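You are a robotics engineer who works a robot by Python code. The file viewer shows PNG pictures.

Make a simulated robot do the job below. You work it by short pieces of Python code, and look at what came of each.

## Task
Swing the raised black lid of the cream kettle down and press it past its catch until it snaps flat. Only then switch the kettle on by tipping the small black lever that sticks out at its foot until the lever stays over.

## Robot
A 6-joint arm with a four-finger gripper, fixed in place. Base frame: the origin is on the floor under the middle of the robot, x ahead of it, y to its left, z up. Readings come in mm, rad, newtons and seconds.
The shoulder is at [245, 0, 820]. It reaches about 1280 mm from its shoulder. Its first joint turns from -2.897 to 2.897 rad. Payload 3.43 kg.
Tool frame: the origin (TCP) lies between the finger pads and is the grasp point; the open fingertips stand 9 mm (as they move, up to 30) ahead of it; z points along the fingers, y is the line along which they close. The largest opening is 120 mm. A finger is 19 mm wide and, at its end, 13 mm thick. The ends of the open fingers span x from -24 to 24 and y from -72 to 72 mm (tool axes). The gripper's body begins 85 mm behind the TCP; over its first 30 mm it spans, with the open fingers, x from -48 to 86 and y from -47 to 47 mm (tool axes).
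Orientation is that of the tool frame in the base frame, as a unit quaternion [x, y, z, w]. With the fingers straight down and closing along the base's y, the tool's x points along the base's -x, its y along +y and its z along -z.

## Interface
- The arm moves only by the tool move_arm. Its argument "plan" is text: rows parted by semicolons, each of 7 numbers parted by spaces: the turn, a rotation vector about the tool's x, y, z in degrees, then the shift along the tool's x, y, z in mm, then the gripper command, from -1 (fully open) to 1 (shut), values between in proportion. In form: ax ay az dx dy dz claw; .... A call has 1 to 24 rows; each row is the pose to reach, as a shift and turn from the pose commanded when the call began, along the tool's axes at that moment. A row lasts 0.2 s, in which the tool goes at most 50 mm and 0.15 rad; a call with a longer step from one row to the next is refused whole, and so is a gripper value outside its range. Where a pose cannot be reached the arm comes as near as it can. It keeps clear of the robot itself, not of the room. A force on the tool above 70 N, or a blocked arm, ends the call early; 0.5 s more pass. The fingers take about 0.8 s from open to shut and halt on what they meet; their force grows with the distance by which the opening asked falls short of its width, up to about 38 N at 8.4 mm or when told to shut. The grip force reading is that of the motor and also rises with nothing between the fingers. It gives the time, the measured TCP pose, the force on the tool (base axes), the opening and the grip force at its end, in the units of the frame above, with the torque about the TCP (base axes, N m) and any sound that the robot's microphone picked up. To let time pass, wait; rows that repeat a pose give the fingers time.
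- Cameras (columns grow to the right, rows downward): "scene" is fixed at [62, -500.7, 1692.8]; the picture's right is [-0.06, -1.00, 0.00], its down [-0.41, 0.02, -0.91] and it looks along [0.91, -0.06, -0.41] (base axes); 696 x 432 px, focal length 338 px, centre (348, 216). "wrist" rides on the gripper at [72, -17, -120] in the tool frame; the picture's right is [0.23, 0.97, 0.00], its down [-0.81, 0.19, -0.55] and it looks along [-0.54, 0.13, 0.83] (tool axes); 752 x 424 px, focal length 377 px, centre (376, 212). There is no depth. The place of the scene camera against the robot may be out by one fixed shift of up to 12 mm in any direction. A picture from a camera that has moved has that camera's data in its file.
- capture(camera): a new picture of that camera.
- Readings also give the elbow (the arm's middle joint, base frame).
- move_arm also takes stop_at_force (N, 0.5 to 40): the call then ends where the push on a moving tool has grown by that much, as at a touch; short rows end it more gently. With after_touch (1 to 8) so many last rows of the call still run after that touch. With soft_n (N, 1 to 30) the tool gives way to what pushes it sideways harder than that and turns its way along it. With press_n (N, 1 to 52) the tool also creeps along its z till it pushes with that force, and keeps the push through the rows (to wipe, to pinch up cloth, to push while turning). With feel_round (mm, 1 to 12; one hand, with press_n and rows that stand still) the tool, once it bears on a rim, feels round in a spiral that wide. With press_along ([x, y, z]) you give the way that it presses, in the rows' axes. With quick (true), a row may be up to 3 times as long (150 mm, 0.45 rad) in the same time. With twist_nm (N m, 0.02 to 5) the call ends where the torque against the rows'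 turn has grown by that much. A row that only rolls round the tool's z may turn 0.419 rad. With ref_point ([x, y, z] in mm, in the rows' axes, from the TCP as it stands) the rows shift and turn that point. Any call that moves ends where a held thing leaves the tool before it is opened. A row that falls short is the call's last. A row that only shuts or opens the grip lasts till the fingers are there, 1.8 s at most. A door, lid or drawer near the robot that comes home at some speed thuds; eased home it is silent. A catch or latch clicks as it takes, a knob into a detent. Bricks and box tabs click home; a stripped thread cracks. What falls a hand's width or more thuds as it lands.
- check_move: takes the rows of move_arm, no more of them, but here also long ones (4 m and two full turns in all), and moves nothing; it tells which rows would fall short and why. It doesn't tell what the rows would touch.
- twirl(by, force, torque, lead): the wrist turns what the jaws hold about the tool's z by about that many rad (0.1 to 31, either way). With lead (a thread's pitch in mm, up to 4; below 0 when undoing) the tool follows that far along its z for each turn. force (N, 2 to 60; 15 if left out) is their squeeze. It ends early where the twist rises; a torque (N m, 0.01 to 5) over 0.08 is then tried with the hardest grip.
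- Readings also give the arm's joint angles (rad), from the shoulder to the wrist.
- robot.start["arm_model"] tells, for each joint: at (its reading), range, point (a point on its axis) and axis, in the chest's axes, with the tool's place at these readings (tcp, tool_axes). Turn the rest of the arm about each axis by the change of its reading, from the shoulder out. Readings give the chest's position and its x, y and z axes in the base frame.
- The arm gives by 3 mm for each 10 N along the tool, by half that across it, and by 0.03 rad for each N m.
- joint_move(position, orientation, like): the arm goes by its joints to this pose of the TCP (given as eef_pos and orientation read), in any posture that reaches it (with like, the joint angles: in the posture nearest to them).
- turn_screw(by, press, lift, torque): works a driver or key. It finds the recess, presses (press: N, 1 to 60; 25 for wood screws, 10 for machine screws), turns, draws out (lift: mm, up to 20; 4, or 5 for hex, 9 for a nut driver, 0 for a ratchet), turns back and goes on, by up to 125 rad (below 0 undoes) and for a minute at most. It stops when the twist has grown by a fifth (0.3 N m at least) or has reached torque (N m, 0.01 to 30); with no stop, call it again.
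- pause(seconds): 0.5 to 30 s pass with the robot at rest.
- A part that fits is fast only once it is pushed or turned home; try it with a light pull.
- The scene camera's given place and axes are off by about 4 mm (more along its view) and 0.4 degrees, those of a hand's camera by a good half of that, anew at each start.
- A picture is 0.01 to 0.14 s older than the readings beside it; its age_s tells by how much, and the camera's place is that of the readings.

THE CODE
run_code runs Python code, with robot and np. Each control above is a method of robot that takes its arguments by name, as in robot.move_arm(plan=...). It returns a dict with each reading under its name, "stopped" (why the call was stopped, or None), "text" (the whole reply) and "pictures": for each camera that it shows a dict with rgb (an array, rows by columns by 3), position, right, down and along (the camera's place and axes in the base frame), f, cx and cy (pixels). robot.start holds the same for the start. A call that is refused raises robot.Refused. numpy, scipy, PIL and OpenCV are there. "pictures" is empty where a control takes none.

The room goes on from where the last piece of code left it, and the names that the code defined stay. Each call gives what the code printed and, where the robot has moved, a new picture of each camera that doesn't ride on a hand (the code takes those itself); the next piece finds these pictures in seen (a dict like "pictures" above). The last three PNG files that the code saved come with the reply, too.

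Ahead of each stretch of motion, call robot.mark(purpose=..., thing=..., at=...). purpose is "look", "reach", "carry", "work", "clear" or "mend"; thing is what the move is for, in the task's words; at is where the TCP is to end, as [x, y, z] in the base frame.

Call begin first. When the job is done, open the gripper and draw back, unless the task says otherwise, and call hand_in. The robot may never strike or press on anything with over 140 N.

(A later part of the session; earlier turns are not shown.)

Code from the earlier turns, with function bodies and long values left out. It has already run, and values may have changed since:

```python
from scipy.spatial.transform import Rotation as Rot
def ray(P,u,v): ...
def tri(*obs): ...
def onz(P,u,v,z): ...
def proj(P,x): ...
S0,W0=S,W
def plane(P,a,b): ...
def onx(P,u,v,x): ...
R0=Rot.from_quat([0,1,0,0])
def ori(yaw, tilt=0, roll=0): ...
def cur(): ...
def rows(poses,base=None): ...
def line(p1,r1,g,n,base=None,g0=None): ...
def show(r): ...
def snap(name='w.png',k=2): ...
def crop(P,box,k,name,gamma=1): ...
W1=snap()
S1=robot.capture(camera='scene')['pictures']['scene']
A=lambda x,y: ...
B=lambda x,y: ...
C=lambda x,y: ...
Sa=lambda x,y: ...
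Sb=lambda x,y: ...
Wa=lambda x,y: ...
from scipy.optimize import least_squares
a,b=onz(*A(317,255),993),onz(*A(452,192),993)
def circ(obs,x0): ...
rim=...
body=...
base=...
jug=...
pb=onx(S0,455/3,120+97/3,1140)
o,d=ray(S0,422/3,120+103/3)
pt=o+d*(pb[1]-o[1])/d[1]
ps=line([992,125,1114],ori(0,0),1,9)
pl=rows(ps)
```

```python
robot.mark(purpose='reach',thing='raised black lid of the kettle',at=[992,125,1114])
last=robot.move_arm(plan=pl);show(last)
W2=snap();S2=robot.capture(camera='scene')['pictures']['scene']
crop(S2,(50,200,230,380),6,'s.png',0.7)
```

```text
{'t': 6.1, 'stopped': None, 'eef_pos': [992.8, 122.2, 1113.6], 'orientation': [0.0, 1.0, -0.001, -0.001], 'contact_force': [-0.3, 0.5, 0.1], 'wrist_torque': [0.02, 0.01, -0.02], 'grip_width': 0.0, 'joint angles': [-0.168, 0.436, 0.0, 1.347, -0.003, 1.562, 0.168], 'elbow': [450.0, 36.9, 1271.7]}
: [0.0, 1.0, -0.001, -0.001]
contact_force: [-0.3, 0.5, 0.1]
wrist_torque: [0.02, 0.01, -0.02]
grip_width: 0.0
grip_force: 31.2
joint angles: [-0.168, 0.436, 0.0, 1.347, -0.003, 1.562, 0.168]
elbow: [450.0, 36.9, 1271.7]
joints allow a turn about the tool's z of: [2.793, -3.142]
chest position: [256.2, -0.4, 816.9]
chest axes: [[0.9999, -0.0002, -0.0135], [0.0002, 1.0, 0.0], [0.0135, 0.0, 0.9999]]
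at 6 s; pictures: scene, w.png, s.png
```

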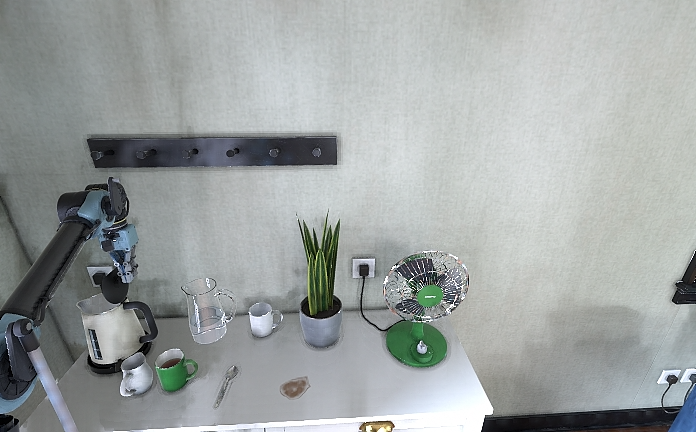

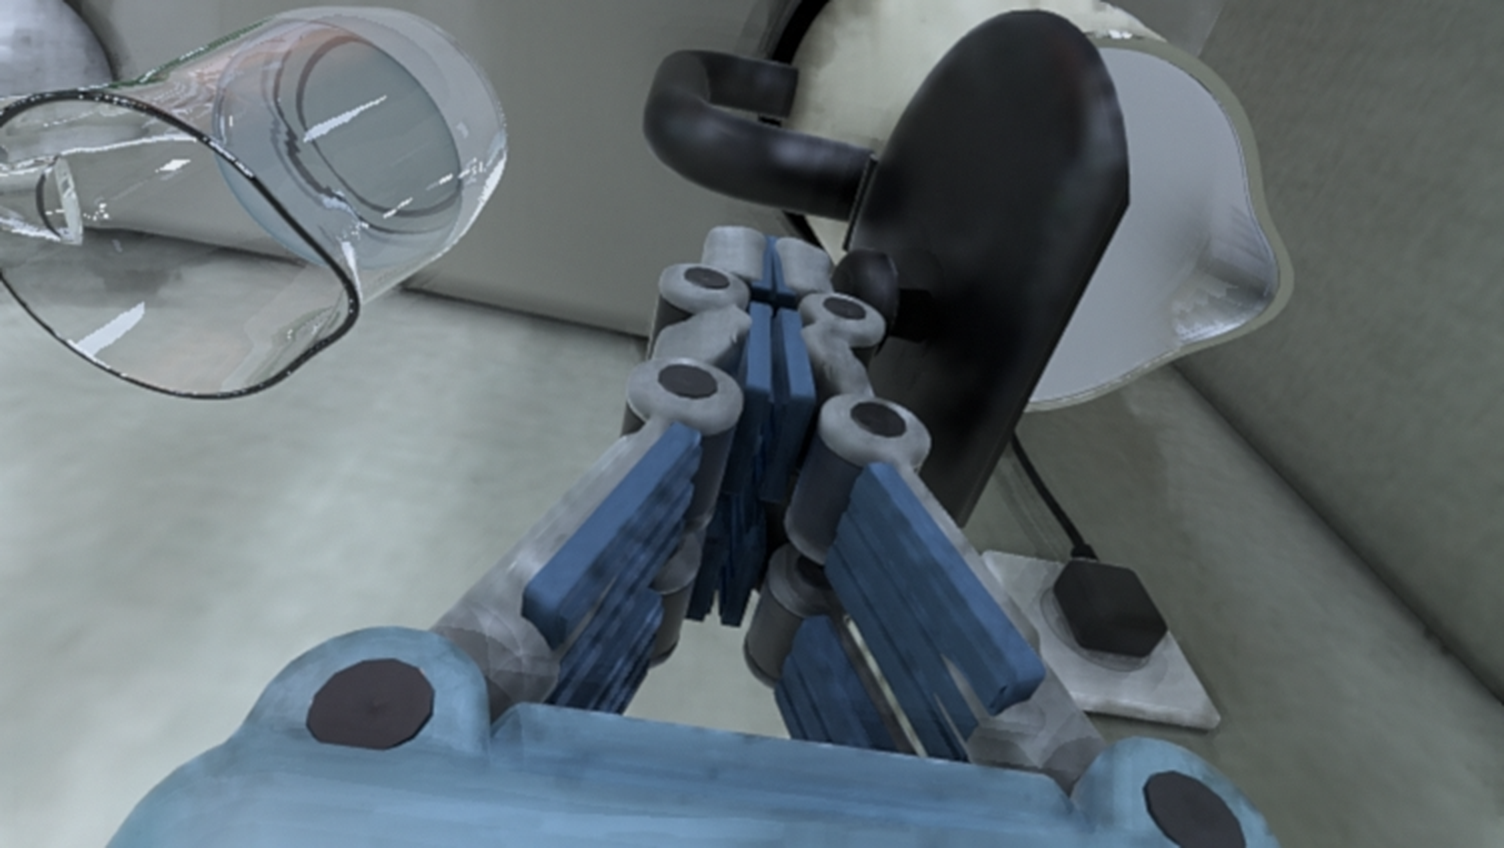

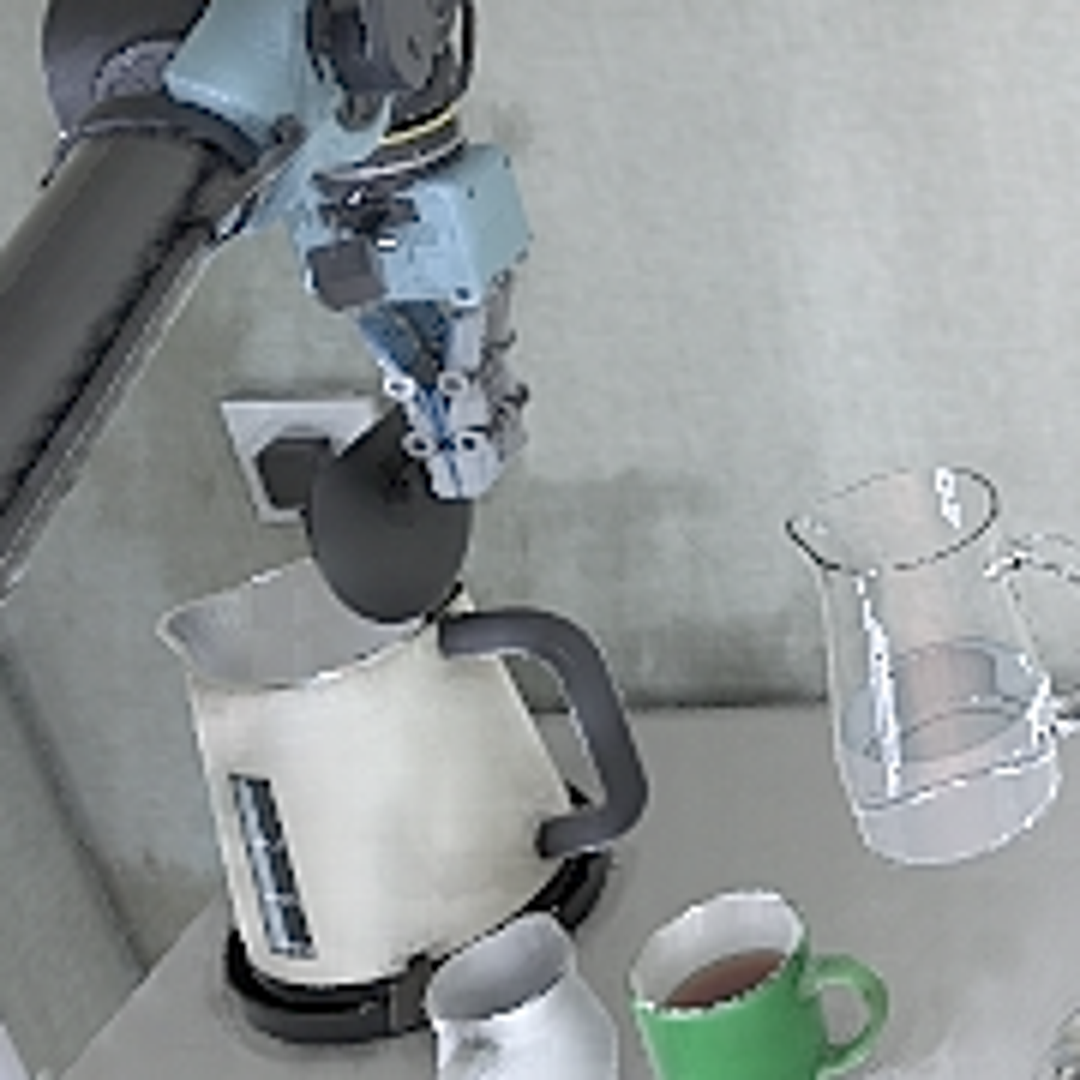

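```python
D=lambda x,y:(W2,x/2,y/2)
print('near corner',tri(A(645,705),D(1129,202)))
print('hinge near',tri(A(452,192),D(875,158)))
print('hinge far',tri(A(317,255),D(847,248)))
print('spout',tri(A(745,657),D(1290,300)))
print('knob',tri(A(300,540),D(862,298)))
print('low handle',tri(B(135,830),D(796,92)))
p,r=cur()
for uv in[(772,237),(708,230),(830,255)]:
    x=onx(*D(*uv),p[0]-24);print('tip',x-p)
x=onx(*D(705,278),p[0]-24);print(x-p)
print('neck',onx(*D(900,315),992),onx(*D(932,316),992))
crop(W2,(380,60,580,260),5,'a.png',0.45)
```

```text
near corner (array([ 943.2,  173. , 1112.6]), [1.6, 1.6])
hinge near (array([ 966.2,  150.9, 1016.9]), [0.7, 0.7])
hinge far (array([ 992.5,  150.4, 1018.7]), [0.2, 0.2])
spout (array([ 976.4,  277.2, 1027.1]), [2.2, 2.2])
knob (array([ 977.7,  140.3, 1093.7]), [0.5, 0.5])
low handle (array([978.9, 139. , 860.1]), [0.3, 0.3])
tip [-24.   -2.  -18.4]
tip [-24.  -14.  -14.2]
tip [-24.    9.  -15.9]
[-24.  -13.3   7.6]
neck [ 992.   159.2 1061.6] [ 992.   168.3 1057.7]
at 6 s; pictures: a.png
```

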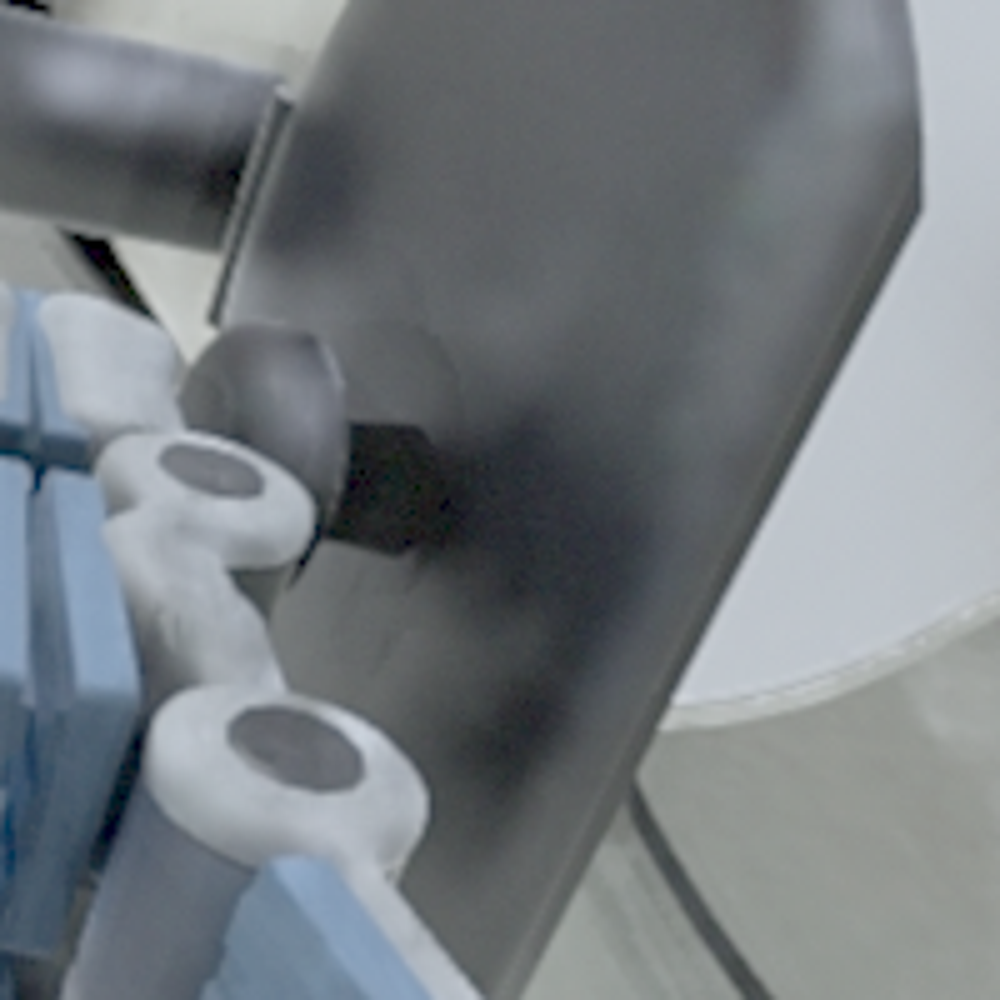

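```python
np.set_printoptions(precision=2,suppress=True)
W2b=robot.capture(camera='wrist')['pictures']['wrist']
print(W2['position'],W2b['position'],W2['along'],W2b['along'],np.abs(W2['rgb'].astype(int)-W2b['rgb']).mean())
# tool-frame camera
p,r=cur()
T=dict(W2);T['position']=r.inv().apply(W2['position']-p)
for k in('right','down','along'):T[k]=r.inv().apply(W2[k])
print(T['position'],T['right'],T['down'],T['along'])
print('open tips',proj(T,[[24,-60,9],[5,-60,9],[-5,-60,9],[-24,-60,9],[24,60,9],[5,60,9],[-5,60,9],[-24,60,9]])*2)
print('shut',proj(T,[[24,0,z] for z in(15,20,25,30)])*2)
# fingertips in scene pictures
for Sx,pp,rr,pts in[(S0,[472.3,-283.3,1290.6],R0,[[24,60,9],[-24,60,9],[24,-60,9]]),(S1,[866.8,30.5,1190.1],Rot.from_quat([-0.38,0.921,0.033,0.081]),[[24,60,9],[24,-60,9],[-24,-60,9]]),(S2,p,r,[[24,0,20],[24,0,28]])]:
    print(proj(Sx,np.array(pp)+rr.apply(pts)))
crop(S2,(105,245,150,295),20,'a.png',0.7)
crop(S1,(80,225,180,300),12,'b.png',0.7)
crop(S0,(120,310,260,380),10,'c.png',0.8)
```

```text
[ 922.9  105.9 1231.6] [ 922.9  105.9 1231.6] [ 0.54  0.12 -0.84] [ 0.54  0.12 -0.84] 17.499390514184398
[  70.14  -16.54 -117.83] [0.23 0.97 0.  ] [-0.81  0.19 -0.55] [-0.54  0.13  0.83]
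open tips [[ 434.66  178.34]
 [ 434.28  282.73]
 [ 434.1   331.6 ]
 [ 433.79  414.87]
 [1096.39  328.81]
 [1051.17  412.54]
 [1029.75  452.21]
 [ 992.87  520.52]]
shut [[783.18 245.79]
 [782.3  236.39]
 [781.47 227.53]
 [780.69 219.17]]
[[146.74 366.28]
 [160.99 342.2 ]
 [228.61 362.38]]
[[111.14 286.46]
 [160.35 267.15]
 [152.91 258.64]]
[[127.16 278.51]
 [127.86 280.69]]
at 6 s; pictures: a.png, b.png, c.png
```

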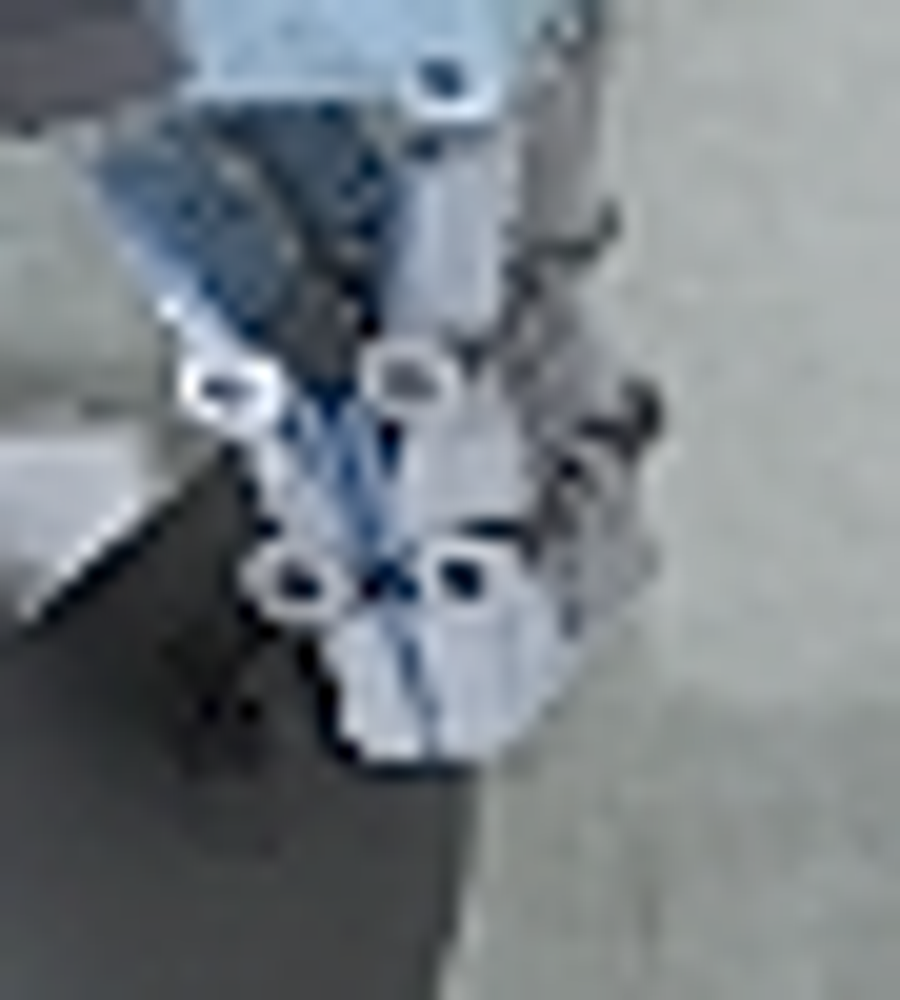

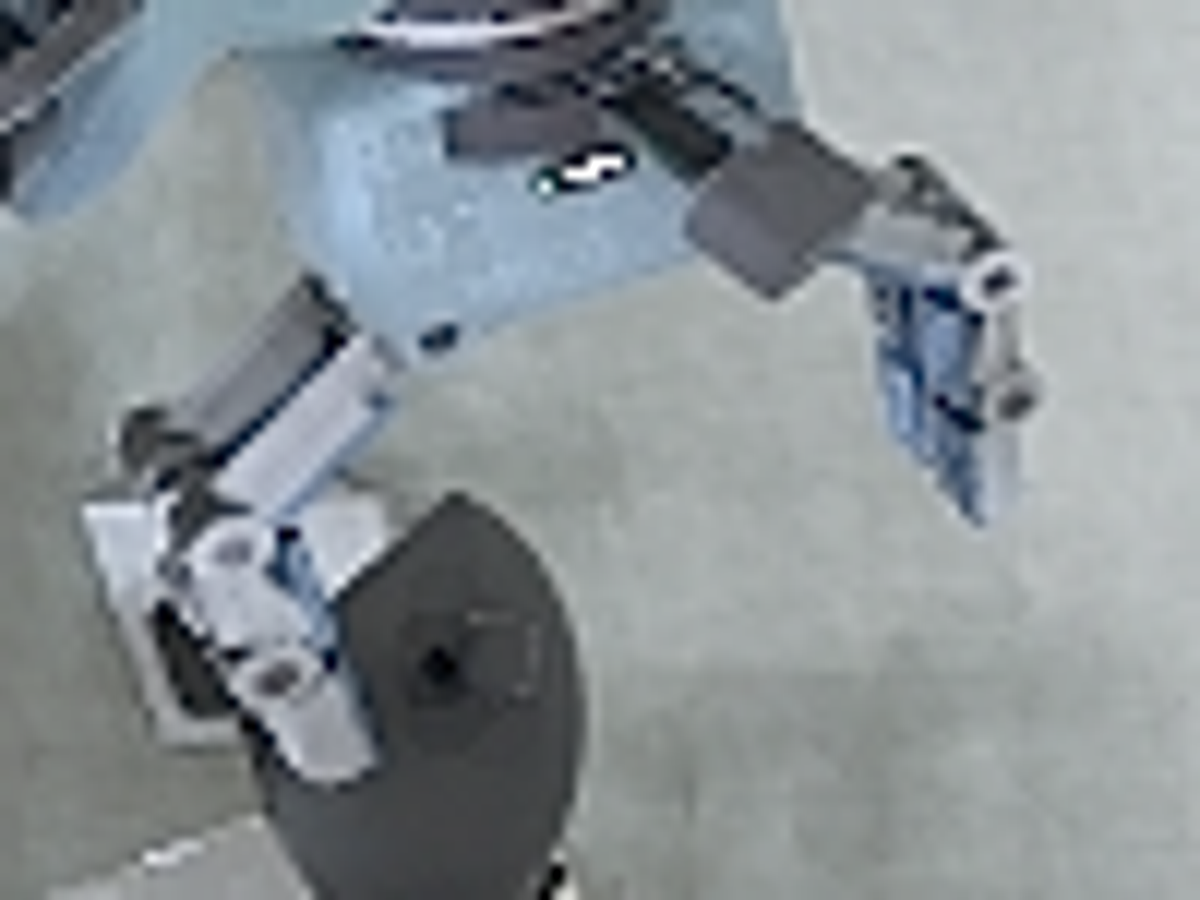

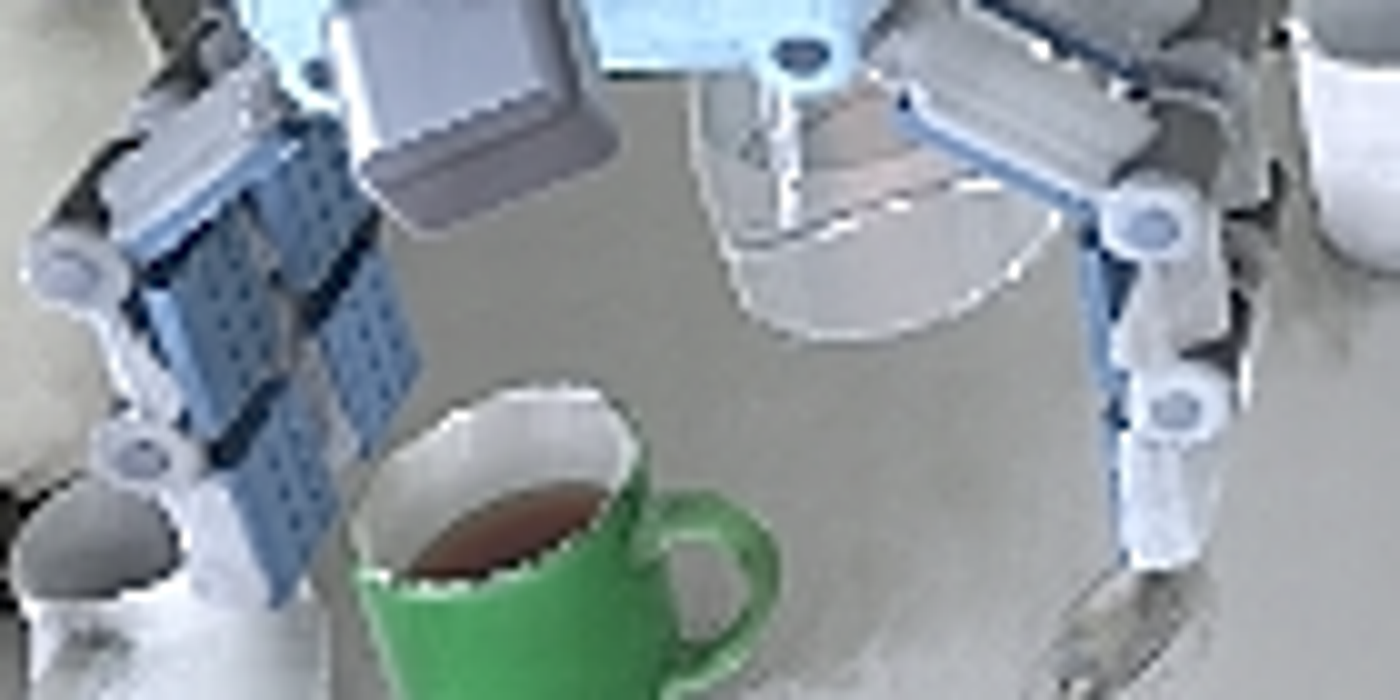

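```python
views={'W0':(W0,np.array([472.3,-283.3,1290.6]),Rot.from_quat([-0.001,1,-0.001,0])),
'W1':(W1,np.array([866.8,30.5,1190.1]),Rot.from_quat([-0.38,0.921,0.033,0.081])),
'W2':(W2,np.array([992.8,122.2,1113.6]),Rot.from_quat([0,1,-0.001,-0.001]))}
def nm(o):
    P=o[0]
    for k,v in views.items():
        if v[0] is P:return k
    return 'S'
pts={
'lid far':[A(162,865)+(1,),(S1,80+455/12,225+492/12,.7)],
'lid near':[A(645,705)+(.7,),D(1129,202)+(.7,),Sa(372,240)+(1.5,)],
'hinge near':[A(452,192)+(1,),D(877,159)+(1,),Sb(425,380)+(1.5,)],
'hinge far':[A(317,255)+(1,),D(847,248)+(1,),Sb(462,345)+(1,)],
'knob':[A(300,540)+(1.5,),D(862,298)+(4,),(S1,80+500/12,225+655/12,1.2)],
'spout':[A(745,657)+(3,),D(1290,300)+(5,),Sb(160,385)+(1.5,)],
'lowh':[B(135,830)+(1.5,),D(796,92)+(2,),C(720,180)+(1,),Wa(458,517)+(1.5,)],
'lever root':[B(538,772)+(.7,),C(478,412)+(.7,)],
'lever tipL':[B(733,592)+(.7,),C(425,565)+(1,)],
'jug spout':[B(485,385)+(2,),C(725,328)+(1,)],
'corner':[(W1,1198/2,240/2,1),(W0,1308/2,452/2,1)],
'spoon':[(S0,215.3,407.5,.8),(W0,404,199.5,1)],
'stain':[(S0,294,387,1),(W0,285.5,199,1)],
'dhandle':[(S0,376,427,1.5),(W0,307/2,208/2,2)],
'sock TL':[(W1,677/2,706/2,1),D(1219,725)+(1,),(S2,50+222/6,200+402/6,.6)],
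'sock TR':[(W1,598/2,654/2,1),(S1,80+385/12,225+500/12,2)],
'sock BL':[D(985,551)+(1,),(S2,50+262/6,200+520/6,.6)],
}
known=[(S0,'W0',[24,60,9],147.8,370.8),(S0,'W0',[-24,60,9],162.2,346.5),(S0,'W0',[24,-60,9],232.3,366.5),(S1,'W1',[24,60,9],111.3,288.7),(S1,'W1',[24,-60,9],161.8,268.8)]
kw=[([24,-60,9],432,193),([-5,-60,9],432,335),([-24,-60,9],432,418),([24,60,9],1085,339),([5,60,9],1035,415),([-5,60,9],1020,453),([-24,60,9],982,518)]
def fix(P,x,key=None,pose=None):
    Q=dict(P)
    if key=='S':
        Rr=Rot.from_rotvec(x[3:6],degrees=True);Q['position']=P['position']+x[:3]
    else:
        r=pose;Rr=r*Rot.from_rotvec(x[9:12],degrees=True)*r.inv();Q['position']=P['position']+r.apply(x[6:9])
    for k in('right','down','along'):Q[k]=Rr.apply(P[k])
    return Q
def cams(x):
    c={'S':fix(S0,x,'S')}
    for k,v in views.items():c[k]=fix(v[0],x,k,v[2])
    return c
def solve():
    names=list(pts)
    def res(x,v=False):
        c=cams(x);o=list(x[:3]/7)+list(x[3:6]/.35)+list(x[6:9]/2)+list(x[9:12]/.22)
        for i,n in enumerate(names):
            X=x[12+3*i:15+3*i];e=[]
            for ob in pts[n]:
                d=proj(c[nm(ob)],X)-ob[1:3];o+=list(d/ob[3]);e.append(d.round(1).tolist())
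            if v:print(n,X.round(1),e)
        for P,k,t,u,vv in known:
            d=proj(c['S'],views[k][1]+views[k][2].apply(t))-[u,vv];o+=list(d/(1.2 if k=='W0' else .8))
            if v:print('k',d)
        for t,u,vv in kw:
            d=proj(c['W1'],views['W1'][1]+views['W1'][2].apply(t))-[u/2,vv/2];o+=list(d/3)
            if v:print('kw',d)
        return np.array(o)
    x0=np.concatenate([np.zeros(12)]+[tri(*[o[:3] for o in pts[n]])[0] for n in names])
    r=least_squares(res,x0,loss='soft_l1');print(r.x[:12],r.cost);res(r.x,True)
    cov=np.linalg.inv(r.jac.T@r.jac);print('sd',np.sqrt(np.diag(cov))[12:].reshape(-1,3)[:9].round(1).tolist())
    return r.x
X=solve();CM=cams(X)
```

```text
[ 5.19  8.82  0.65 -0.18 -0.16 -0.25  0.34  2.87 -2.02 -0.01  0.34  0.09] 59.18747563443185
lid far [1015.8  167.1 1119.2] [[-0.1, -0.3], [-0.3, -0.5]]
lid near [ 944.3  177.4 1109.7] [[-3.9, -0.1], [0.2, -0.1], [-0.7, 1.5]]
hinge near [ 966.8  155.9 1010.6] [[-1.0, 0.1], [0.4, -0.3], [1.2, 0.2]]
hinge far [ 993.4  154.7 1013. ] [[-0.6, 0.0], [0.2, -0.2], [-0.2, 0.1]]
knob [ 978.3  144.3 1090.4] [[-0.0, 0.1], [-1.0, 0.2], [-0.6, 0.4]]
spout [ 981.5  302.3 1005.2] [[4.5, -0.8], [-1.4, 2.4], [0.1, -0.4]]
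lowh [978.2 143.6 849.3] [[0.3, -0.1], [1.1, -0.2], [0.6, 0.1], [-0.7, 0.8]]
lever root [910.6 178.3 836.6] [[0.0, 0.0], [0.0, 0.0]]
lever tipL [864.4 167.  832.3] [[0.1, 0.1], [0.3, 0.1]]
jug spout [875.4  87.6 896.9] [[-1.2, -0.8], [-1.3, -0.0]]
corner [700.6 351.1 789.1] [[-0.4, -0.5], [0.8, 0.2]]
spoon [ 742.9 -163.6  810.3] [[0.2, -0.1], [0.3, -0.1]]
stain [ 790.6 -379.2  814.5] [[-0.2, 0.5], [-0.2, 0.3]]
dhandle [ 667.1 -609.8  797.8] [[0.1, -0.2], [0.2, -0.2]]
sock TL [1148.3  363.  1037. ] [[-0.8, -0.5], [0.7, -0.1], [0.3, -0.0]]
sock TR [1161.3  289.  1029.9] [[-0.0, -0.1], [-0.4, -0.7]]
sock BL [1150.1  283.5  948.4] [[0.6, -0.1], [24.0, -0.1]]
k [ 0.75 -0.06]
k [ 0.44 -0.4 ]
k [-0.76 -0.11]
k [-0.49  0.14]
k [-1.38  0.44]
kw [3.06 1.53]
kw [2.72 3.77]
kw [2.54 2.35]
kw [-3.77 -0.64]
kw [0.11 1.7 ]
kw [-2.44  1.88]
kw [-0.79  2.52]
sd [[9.1, 9.0, 7.7], [0.8, 1.5, 2.1], [1.0, 1.3, 3.0], [1.2, 1.2, 3.0], [2.2, 2.3, 3.4], [4.9, 7.2, 7.3], [1.9, 2.0, 4.5], [1.9, 2.7, 5.2], [1.6, 2.8, 5.7]]
at 6 s; pictures: none, as the robot has not moved
```

```python
del pts['sock BL']
X=solve();CM=cams(X)
cz=lambda o:(CM[nm(o)],)+tuple(o[1:3])
rim2=rim+[D(1100,33),D(1160,42),D(1210,72),D(1240,115),D(1040,410),D(1100,397),D(1140,375)]
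print('rim',circ([cz(o) for o in rim2],[980,220,1010,60]))
print('body',circ([cz(o) for o in body],[980,220,830,80]))
print('base',circ([cz(o) for o in base],[980,220,800,90]))
print('jug',circ([cz(o) for o in jug],[840,90,900,30]))
for z in(1108,1112,1116):
    a,b=onz(*cz(A(162,865)),z),onz(*cz(A(645,705)),z);print(z,a,b,(a+b)/2,onz(*cz(D(1129,202)),z),onz(*cz(D(963,525)),z))
print('neck',onx(*cz(D(900,315)),980),onx(*cz(D(932,316)),980),'knob edge',onx(*cz(D(897,305)),980),onx(*cz(D(832,285)),980))
print('tip',onx(*cz(D(772,237)),992.8-24)-views['W2'][1],onx(CM['S'],126.7,283,992.8-24)-views['W2'][1])
```

```text
[ 5.88  8.19  0.36 -0.18 -0.16 -0.16  0.31  2.9  -2.02 -0.03  0.34  0.13] 19.544834515886954
lid far [1019.   170.3 1116.5] [[-0.1, -0.3], [-0.3, -0.4]]
lid near [ 944.3  177.5 1109.7] [[-3.8, -0.1], [0.2, -0.1], [-0.4, 1.3]]
hinge near [ 966.9  156.  1010.4] [[-1.0, 0.1], [0.4, -0.3], [1.5, 0.1]]
hinge far [ 993.5  154.8 1012.8] [[-0.6, 0.0], [0.2, -0.2], [0.1, -0.1]]
knob [ 978.4  144.5 1090.2] [[0.0, 0.1], [-0.8, 0.3], [-0.3, 0.2]]
spout [ 982.1  303.8 1003.9] [[4.7, -0.9], [-1.0, 2.6], [0.2, -0.4]]
lowh [978.2 143.8 849. ] [[0.3, -0.1], [1.1, -0.2], [0.8, -0.0], [-0.6, 0.6]]
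lever root [910.8 179.  835.7] [[0.1, 0.1], [0.2, 0.0]]
lever tipL [864.5 167.6 831.5] [[0.1, 0.1], [0.5, 0.1]]
jug spout [875.4  88.  896.5] [[-1.1, -0.7], [-1.1, -0.0]]
corner [700.8 350.8 789.9] [[-0.4, -0.6], [0.9, 0.2]]
spoon [ 742.8 -163.5  810.5] [[0.3, -0.1], [0.3, -0.2]]
stain [ 789.3 -379.   816.4] [[-0.3, 0.5], [-0.2, 0.3]]
dhandle [ 666.4 -609.1  799.4] [[0.0, -0.1], [0.1, -0.1]]
sock TL [1152.3  367.5 1033.8] [[-0.9, -0.7], [0.9, -0.0], [0.4, -0.0]]
sock TR [1167.8  295.  1025. ] [[-0.0, -0.1], [-0.4, -0.6]]
k [ 0.59 -0.04]
k [ 0.35 -0.41]
k [-0.89  0.01]
k [-0.27 -0.  ]
k [-1.16  0.34]
kw [2.9  1.55]
kw [2.64 3.81]
kw [2.5  2.39]
kw [-3.81 -0.89]
kw [0.1  1.49]
kw [-2.43  1.68]
kw [-0.75  2.34]
sd [[8.9, 8.7, 7.5], [0.8, 1.5, 2.1], [1.0, 1.3, 3.0], [1.2, 1.2, 3.0], [2.2, 2.3, 3.4], [5.0, 7.3, 7.4], [1.9, 2.0, 4.4], [2.0, 2.7, 5.2], [1.6, 2.8, 5.8]]
rim (array([ 980.34,  217.73, 1008.88,   59.68]), array([ 0.41,  0.65,  0.75,  0.89,  1.17,  0.19,  0.14, -0.63,  1.83,
        0.1 , -0.95, -2.33, -0.58,  1.09, -0.52, -0.48, -0.73, -1.27,
       -0.22,  0.65, -0.16]))
body (array([979.44, 219.63, 832.03,  81.56]), array([ 0.59,  1.4 ,  1.46,  0.99, -0.05, -0.63, -0.95, -1.88,  0.59,
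        0.65,  0.43,  1.45, -0.44, -1.54, -2.08]))
base (array([978.72, 218.77, 800.08,  90.81]), array([ 0.14,  0.89,  0.08, -0.24, -0.45,  0.32,  0.07, -0.64,  0.42,
        0.15, -0.73]))
jug (array([836.31,  85.13, 898.51,  29.98]), array([ 0.29,  0.28,  0.45,  0.59,  0.92, -0.02, -0.11,  1.48,  1.03,
       -0.06, -2.65,  0.32,  0.38, -1.75, -1.16]))
1108 [1029.06  181.   1108.  ] [ 942.85  181.26 1108.  ] [ 985.95  181.13 1108.  ] [ 944.69  178.4  1108.  ] [1017.05  177.89 1108.  ]
1112 [1024.45  176.16 1112.  ] [ 940.07  176.42 1112.  ] [ 982.26  176.29 1112.  ] [ 943.99  176.18 1112.  ] [1014.04  175.69 1112.  ]
1116 [1019.84  171.33 1116.  ] [ 937.28  171.59 1116.  ] [ 978.56  171.46 1116.  ] [ 943.28  173.97 1116.  ] [1011.04  173.49 1116.  ]
neck [ 980.    153.58 1090.24] [ 980.    161.3  1086.93] knob edge [ 980.    153.79 1085.1 ] [ 980.    139.67 1081.92]
tip [-24.     1.17 -19.93] [-24.     2.94 -29.18]
at 6 s; pictures: none, as the robot has not moved
```

```python
TIP=22
path=[(987,129,1086),(982,142,1084),(980,160,1083),(980,177,1081),(980,193,1076),(980,206,1068),(980,217,1059),(980,224,1051)]
pl=rows([((x,y,z+TIP),ori(0),1) for x,y,z in path])
robot.mark(purpose='work',thing='swing the black lid of the kettle down',at=[980,224,1051+TIP])
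last=robot.move_arm(plan=pl,stop_at_force=10);show(last)
W3=snap();S3=robot.capture(camera='scene')['pictures']['scene']
crop(S3,(50,230,200,380),7,'s.png',0.7)
```

```text
{'t': 11.2, 'stopped': None, 'eef_pos': [980.1, 226.3, 1071.6], 'orientation': [-0.001, 1.0, -0.001, -0.001], 'contact_force': [-0.1, -0.6, -1.1], 'wrist_torque': [0.02, -0.01, 0.0], 'grip_width': 0.0, 'joint angles': [-0.305, 0.447, 0.0, 1.436, -0.005, 1.562, 0.304], 'elbow': [451.7, 62.6, 1267.8]}
0.001, -0.001]
contact_force: [-0.1, -0.6, -1.1]
wrist_torque: [0.02, -0.01, 0.0]
grip_width: 0.0
grip_force: 31.5
joint angles: [-0.305, 0.447, 0.0, 1.436, -0.005, 1.562, 0.304]
elbow: [451.7, 62.6, 1267.8]
joints allow a turn about the tool's z of: [2.618, -3.316]
chest position: [256.1, -0.3, 816.9]
chest axes: [[0.9999, -0.0001, -0.0134], [0.0001, 1.0, 0.0], [0.0134, 0.0, 0.9999]]
heard: click
at 11 s; pictures: scene, w.png, s.png
```

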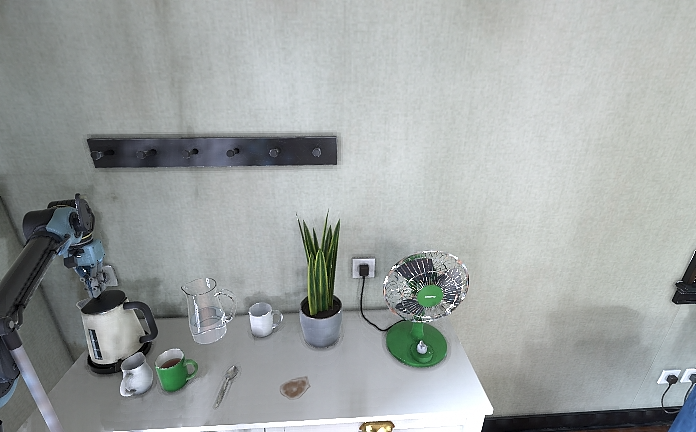

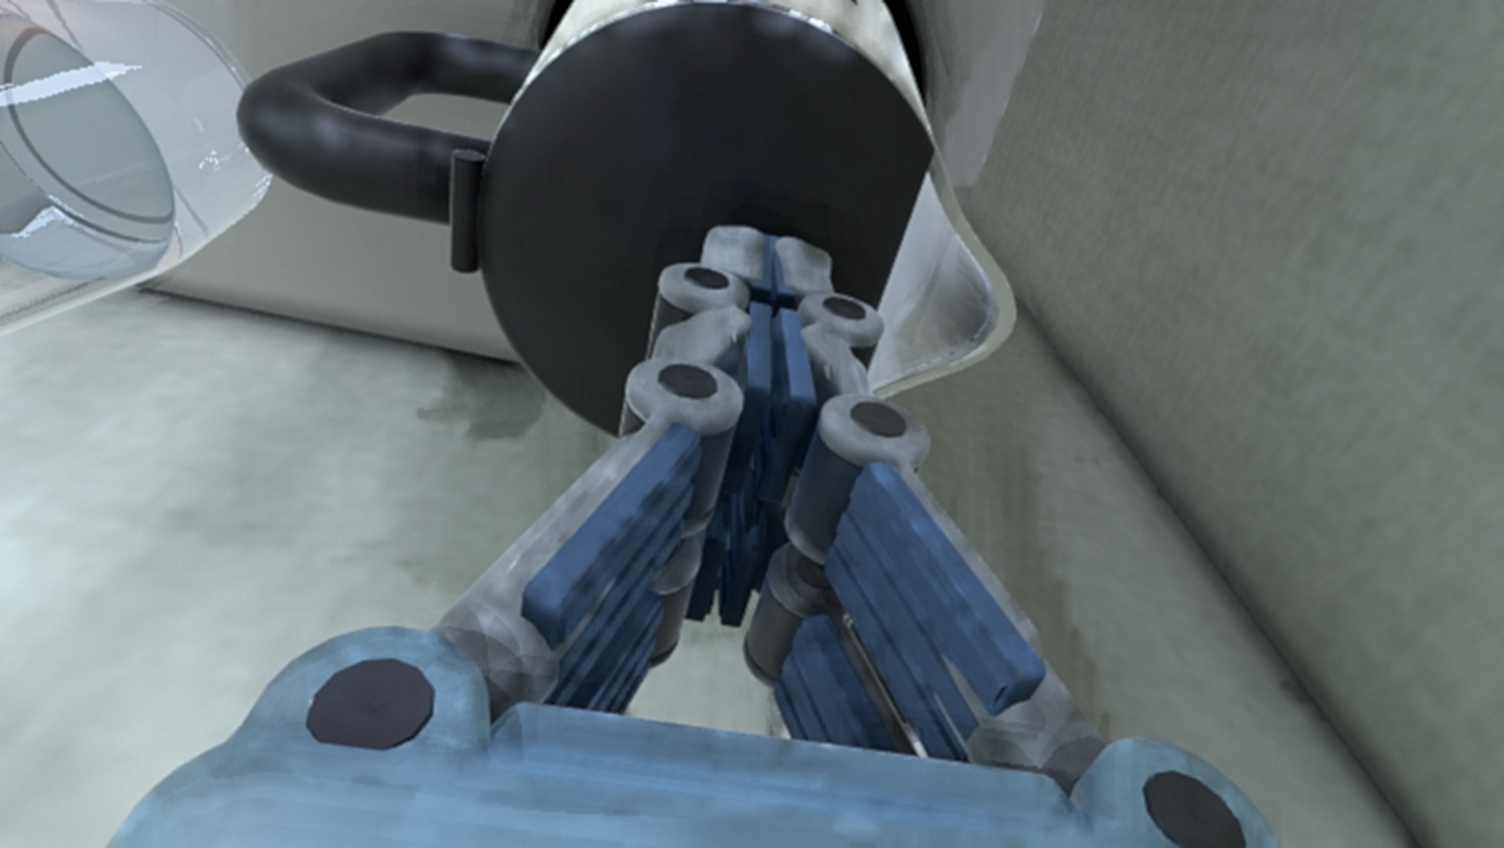

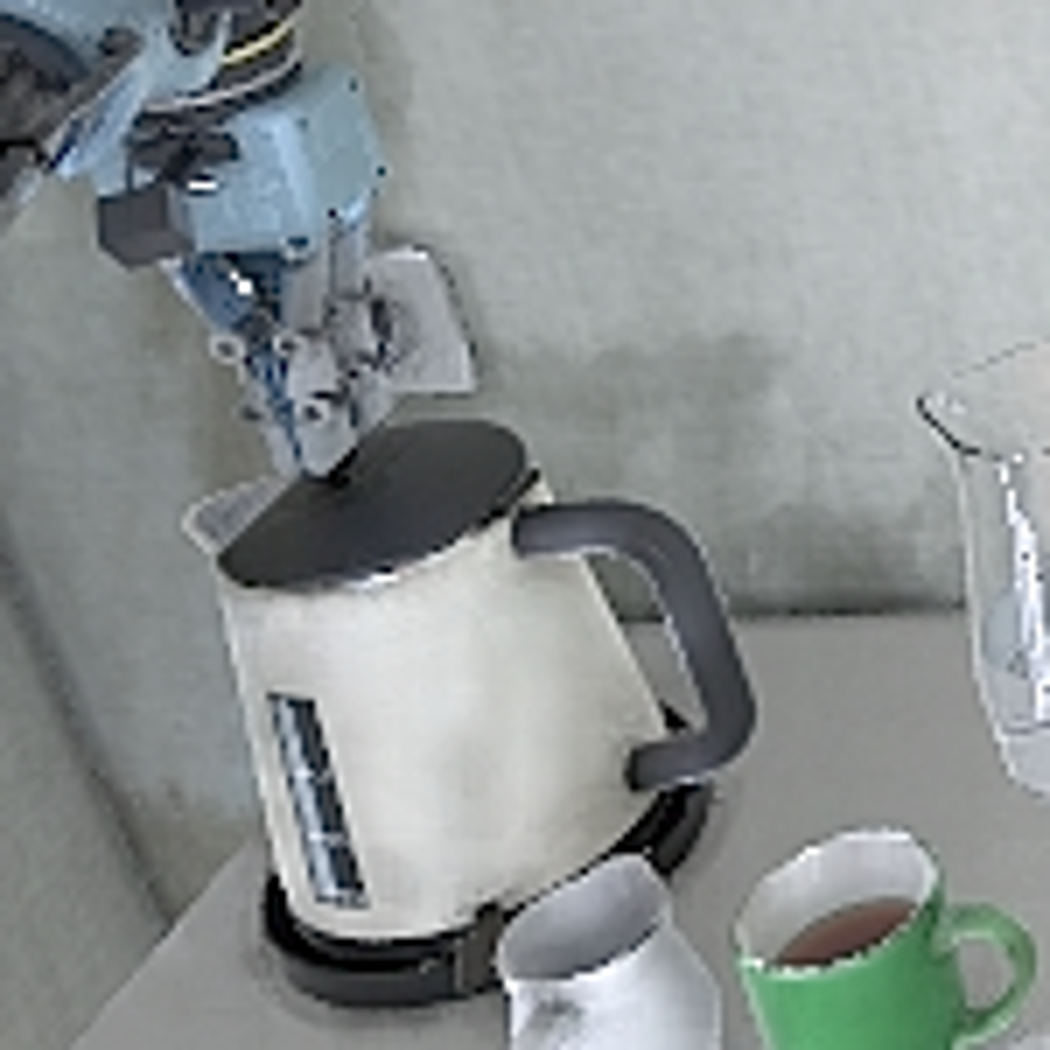

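```python
views['W3']=(W3,*cur())
E=lambda x,y:(W3,x/2,y/2)
pts['hinge near'].append(E(468,153)+(.7,));pts['hinge far'].append(E(464,267)+(1,));pts['spout'].append(E(1010,322)+(4,))
X=solve();CM=cams(X)
h=(X[18:21]+X[21:24])/2;c=X[15:18]
print('hinge',h,'raised corner',c-h,np.hypot(*(c-h)[1:]),np.degrees(np.arctan2(*(c-h)[[2,1]])))
o,d=ray(*cz(E(933,148)));Rr=np.hypot(*(c-h)[1:])
for z in range(1006,1030,3):
    q=o+d*(z-o[2])/d[2];print(q,np.hypot(*(q-h)[1:]))
crop(W3,(400,0,540,210),6,'a.png',0.55)
crop(S3,(70,280,140,325),16,'b.png',0.55)
```

```text
[ 5.99  8.17  0.52 -0.18 -0.13 -0.16  0.32  2.93 -2.16 -0.06  0.38  0.19] 21.233160241404395
lid far [1019.5  170.6 1116. ] [[-0.1, -0.3], [-0.3, -0.4]]
lid near [ 944.4  177.8 1109.5] [[-3.6, -0.1], [0.2, -0.1], [-0.5, 1.4]]
hinge near [ 966.6  156.  1010.4] [[-0.8, 0.1], [0.3, -0.7], [1.5, 0.1], [0.0, 0.1]]
hinge far [ 994.8  155.8 1010.7] [[-0.9, -0.1], [0.6, 1.1], [0.1, 0.2], [-0.2, -1.1]]
knob [ 978.5  144.6 1089.9] [[0.1, 0.1], [-0.9, 0.4], [-0.3, 0.2]]
spout [ 980.2  301.2 1005.8] [[5.2, -1.2], [-1.3, 0.0], [0.5, -0.6], [0.6, 1.2]]
lowh [978.1 143.8 848.8] [[0.3, -0.0], [1.0, -0.2], [0.9, -0.0], [-0.4, 0.5]]
lever root [910.6 178.9 835.6] [[0.1, 0.1], [0.2, 0.0]]
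lever tipL [864.2 167.6 831.5] [[0.1, 0.1], [0.4, 0.1]]
jug spout [875.2  88.  896.4] [[-1.1, -0.7], [-1.2, -0.0]]
corner [700.8 350.4 790.6] [[-0.4, -0.6], [1.0, 0.2]]
spoon [ 742.5 -163.6  810.5] [[0.3, -0.2], [0.3, -0.2]]
stain [ 788.5 -379.   816.8] [[-0.3, 0.6], [-0.2, 0.3]]
dhandle [ 665.6 -608.9  799.8] [[0.0, -0.0], [0.0, -0.0]]
sock TL [1153.7  368.8 1032.8] [[-0.9, -0.6], [0.8, -0.0], [0.3, -0.0]]
sock TR [1169.2  296.  1023.8] [[-0.0, -0.1], [-0.4, -0.6]]
k [ 0.59 -0.05]
k [ 0.35 -0.42]
k [-0.89 -0.01]
k [-0.28 -0.04]
k [-1.18  0.29]
kw [2.9  1.83]
kw [2.7  4.02]
kw [2.59 2.58]
kw [-4.05 -1.03]
kw [-0.05  1.34]
kw [-2.54  1.54]
kw [-0.8   2.21]
sd [[8.8, 8.7, 7.4], [0.8, 1.4, 1.9], [0.7, 0.7, 1.5], [1.0, 0.7, 1.6], [2.2, 2.2, 3.4], [3.0, 4.2, 6.0], [1.9, 2.0, 4.3], [1.9, 2.6, 5.1], [1.6, 2.8, 5.7]]
hinge [ 980.71  155.93 1010.54] raised corner [-36.31  21.84  98.91] 101.29487723689375 77.54648579629693
[ 941.   263.5 1006. ] 107.67156496980058
[ 940.5   262.66 1009.  ] 106.74706787529811
[ 939.99  261.83 1012.  ] 105.90617383908653
[ 939.48  260.99 1015.  ] 105.15088860694381
[ 938.97  260.15 1018.  ] 104.48306873727816
[ 938.47  259.31 1021.  ] 103.90440072981252
[ 937.96  258.47 1024.  ] 103.41638114736914
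[ 937.45  257.63 1027.  ] 103.02029823558158
at 11 s; pictures: a.png, b.png
```

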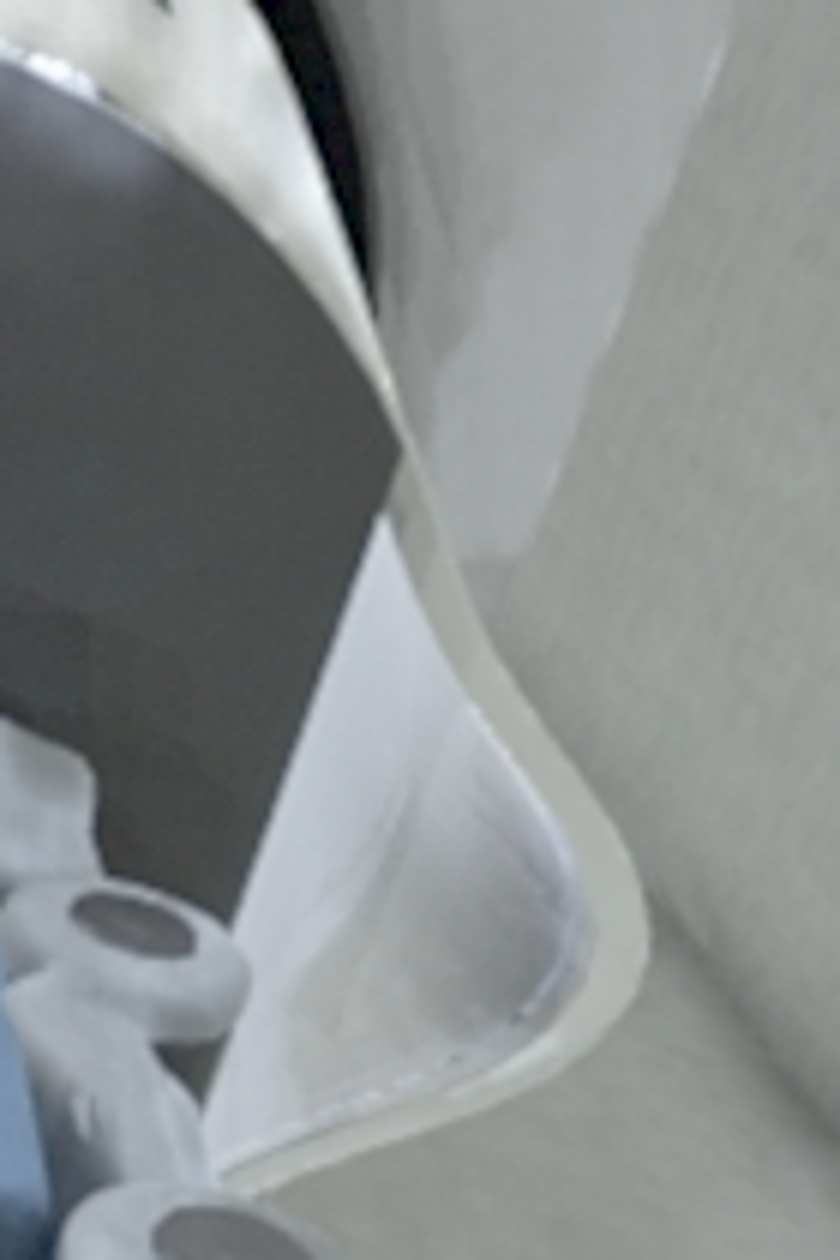

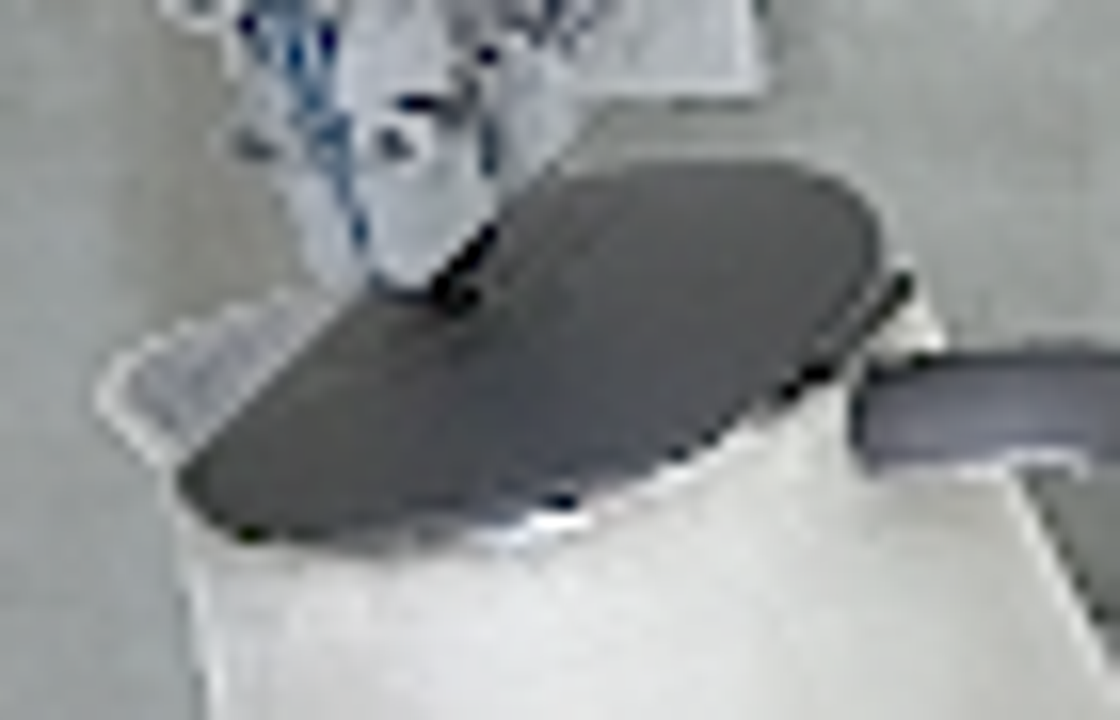

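```python
Sc=lambda x,y:(S3,70+x/16,280+y/16)
print('closed corner',tri(cz(E(933,148)),cz(Sc(178,478))))
edge=[E(933,148),E(900,92),E(860,52),E(800,19),E(740,5),E(680,4),E(620,17),E(560,53),E(515,105),E(487,170),E(484,260),E(505,335),E(550,390),E(600,427),Sc(180,480),Sc(240,538),Sc(400,530),Sc(560,505),Sc(700,450),Sc(878,235),Sc(830,178),Sc(740,160),Sc(620,165)]
def f(x):
    n=np.array([0,-np.sin(np.radians(x[4])),np.cos(np.radians(x[4]))]);o_=[]
    for e in edge:
        o,d=ray(*cz(e));q=o+d*((x[:3]-o)@n)/(d@n);o_.append((np.linalg.norm(q-x[:3])-x[3])/(1 if nm(e)!='S' else 3))
    return o_
r=least_squares(f,[980,218,1012,58,0]);print(r.x,r.fun,np.sqrt(np.diag(np.linalg.inv(r.jac.T@r.jac))))
rim3=rim2+[E(530,80),E(570,35),E(620,8)]
print('rim',circ([cz(o) for o in rim3],[980,220,1010,60])[0])
crop(S1,(70,280,140,325),16,'b.png',0.55)
crop(W3,(210,0,480,150),5,'a.png',0.55)
```

```text
closed corner (array([ 939.85,  261.81, 1012.41]), [0.1, 0.1])
[ 981.    218.85 1010.7    59.69    0.15] [-0.19 -0.    0.18  0.03 -0.22 -0.06  0.35  0.19 -0.11 -0.27 -0.55  0.84
  0.23  0.2  -0.1   0.65 -0.84  0.2   0.46 -1.13 -0.74 -0.52  0.18] [0.67 0.58 1.18 0.53 1.63]
rim [ 980.33  217.77 1008.73   59.75]
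at 11 s; pictures: b.png, a.png
```

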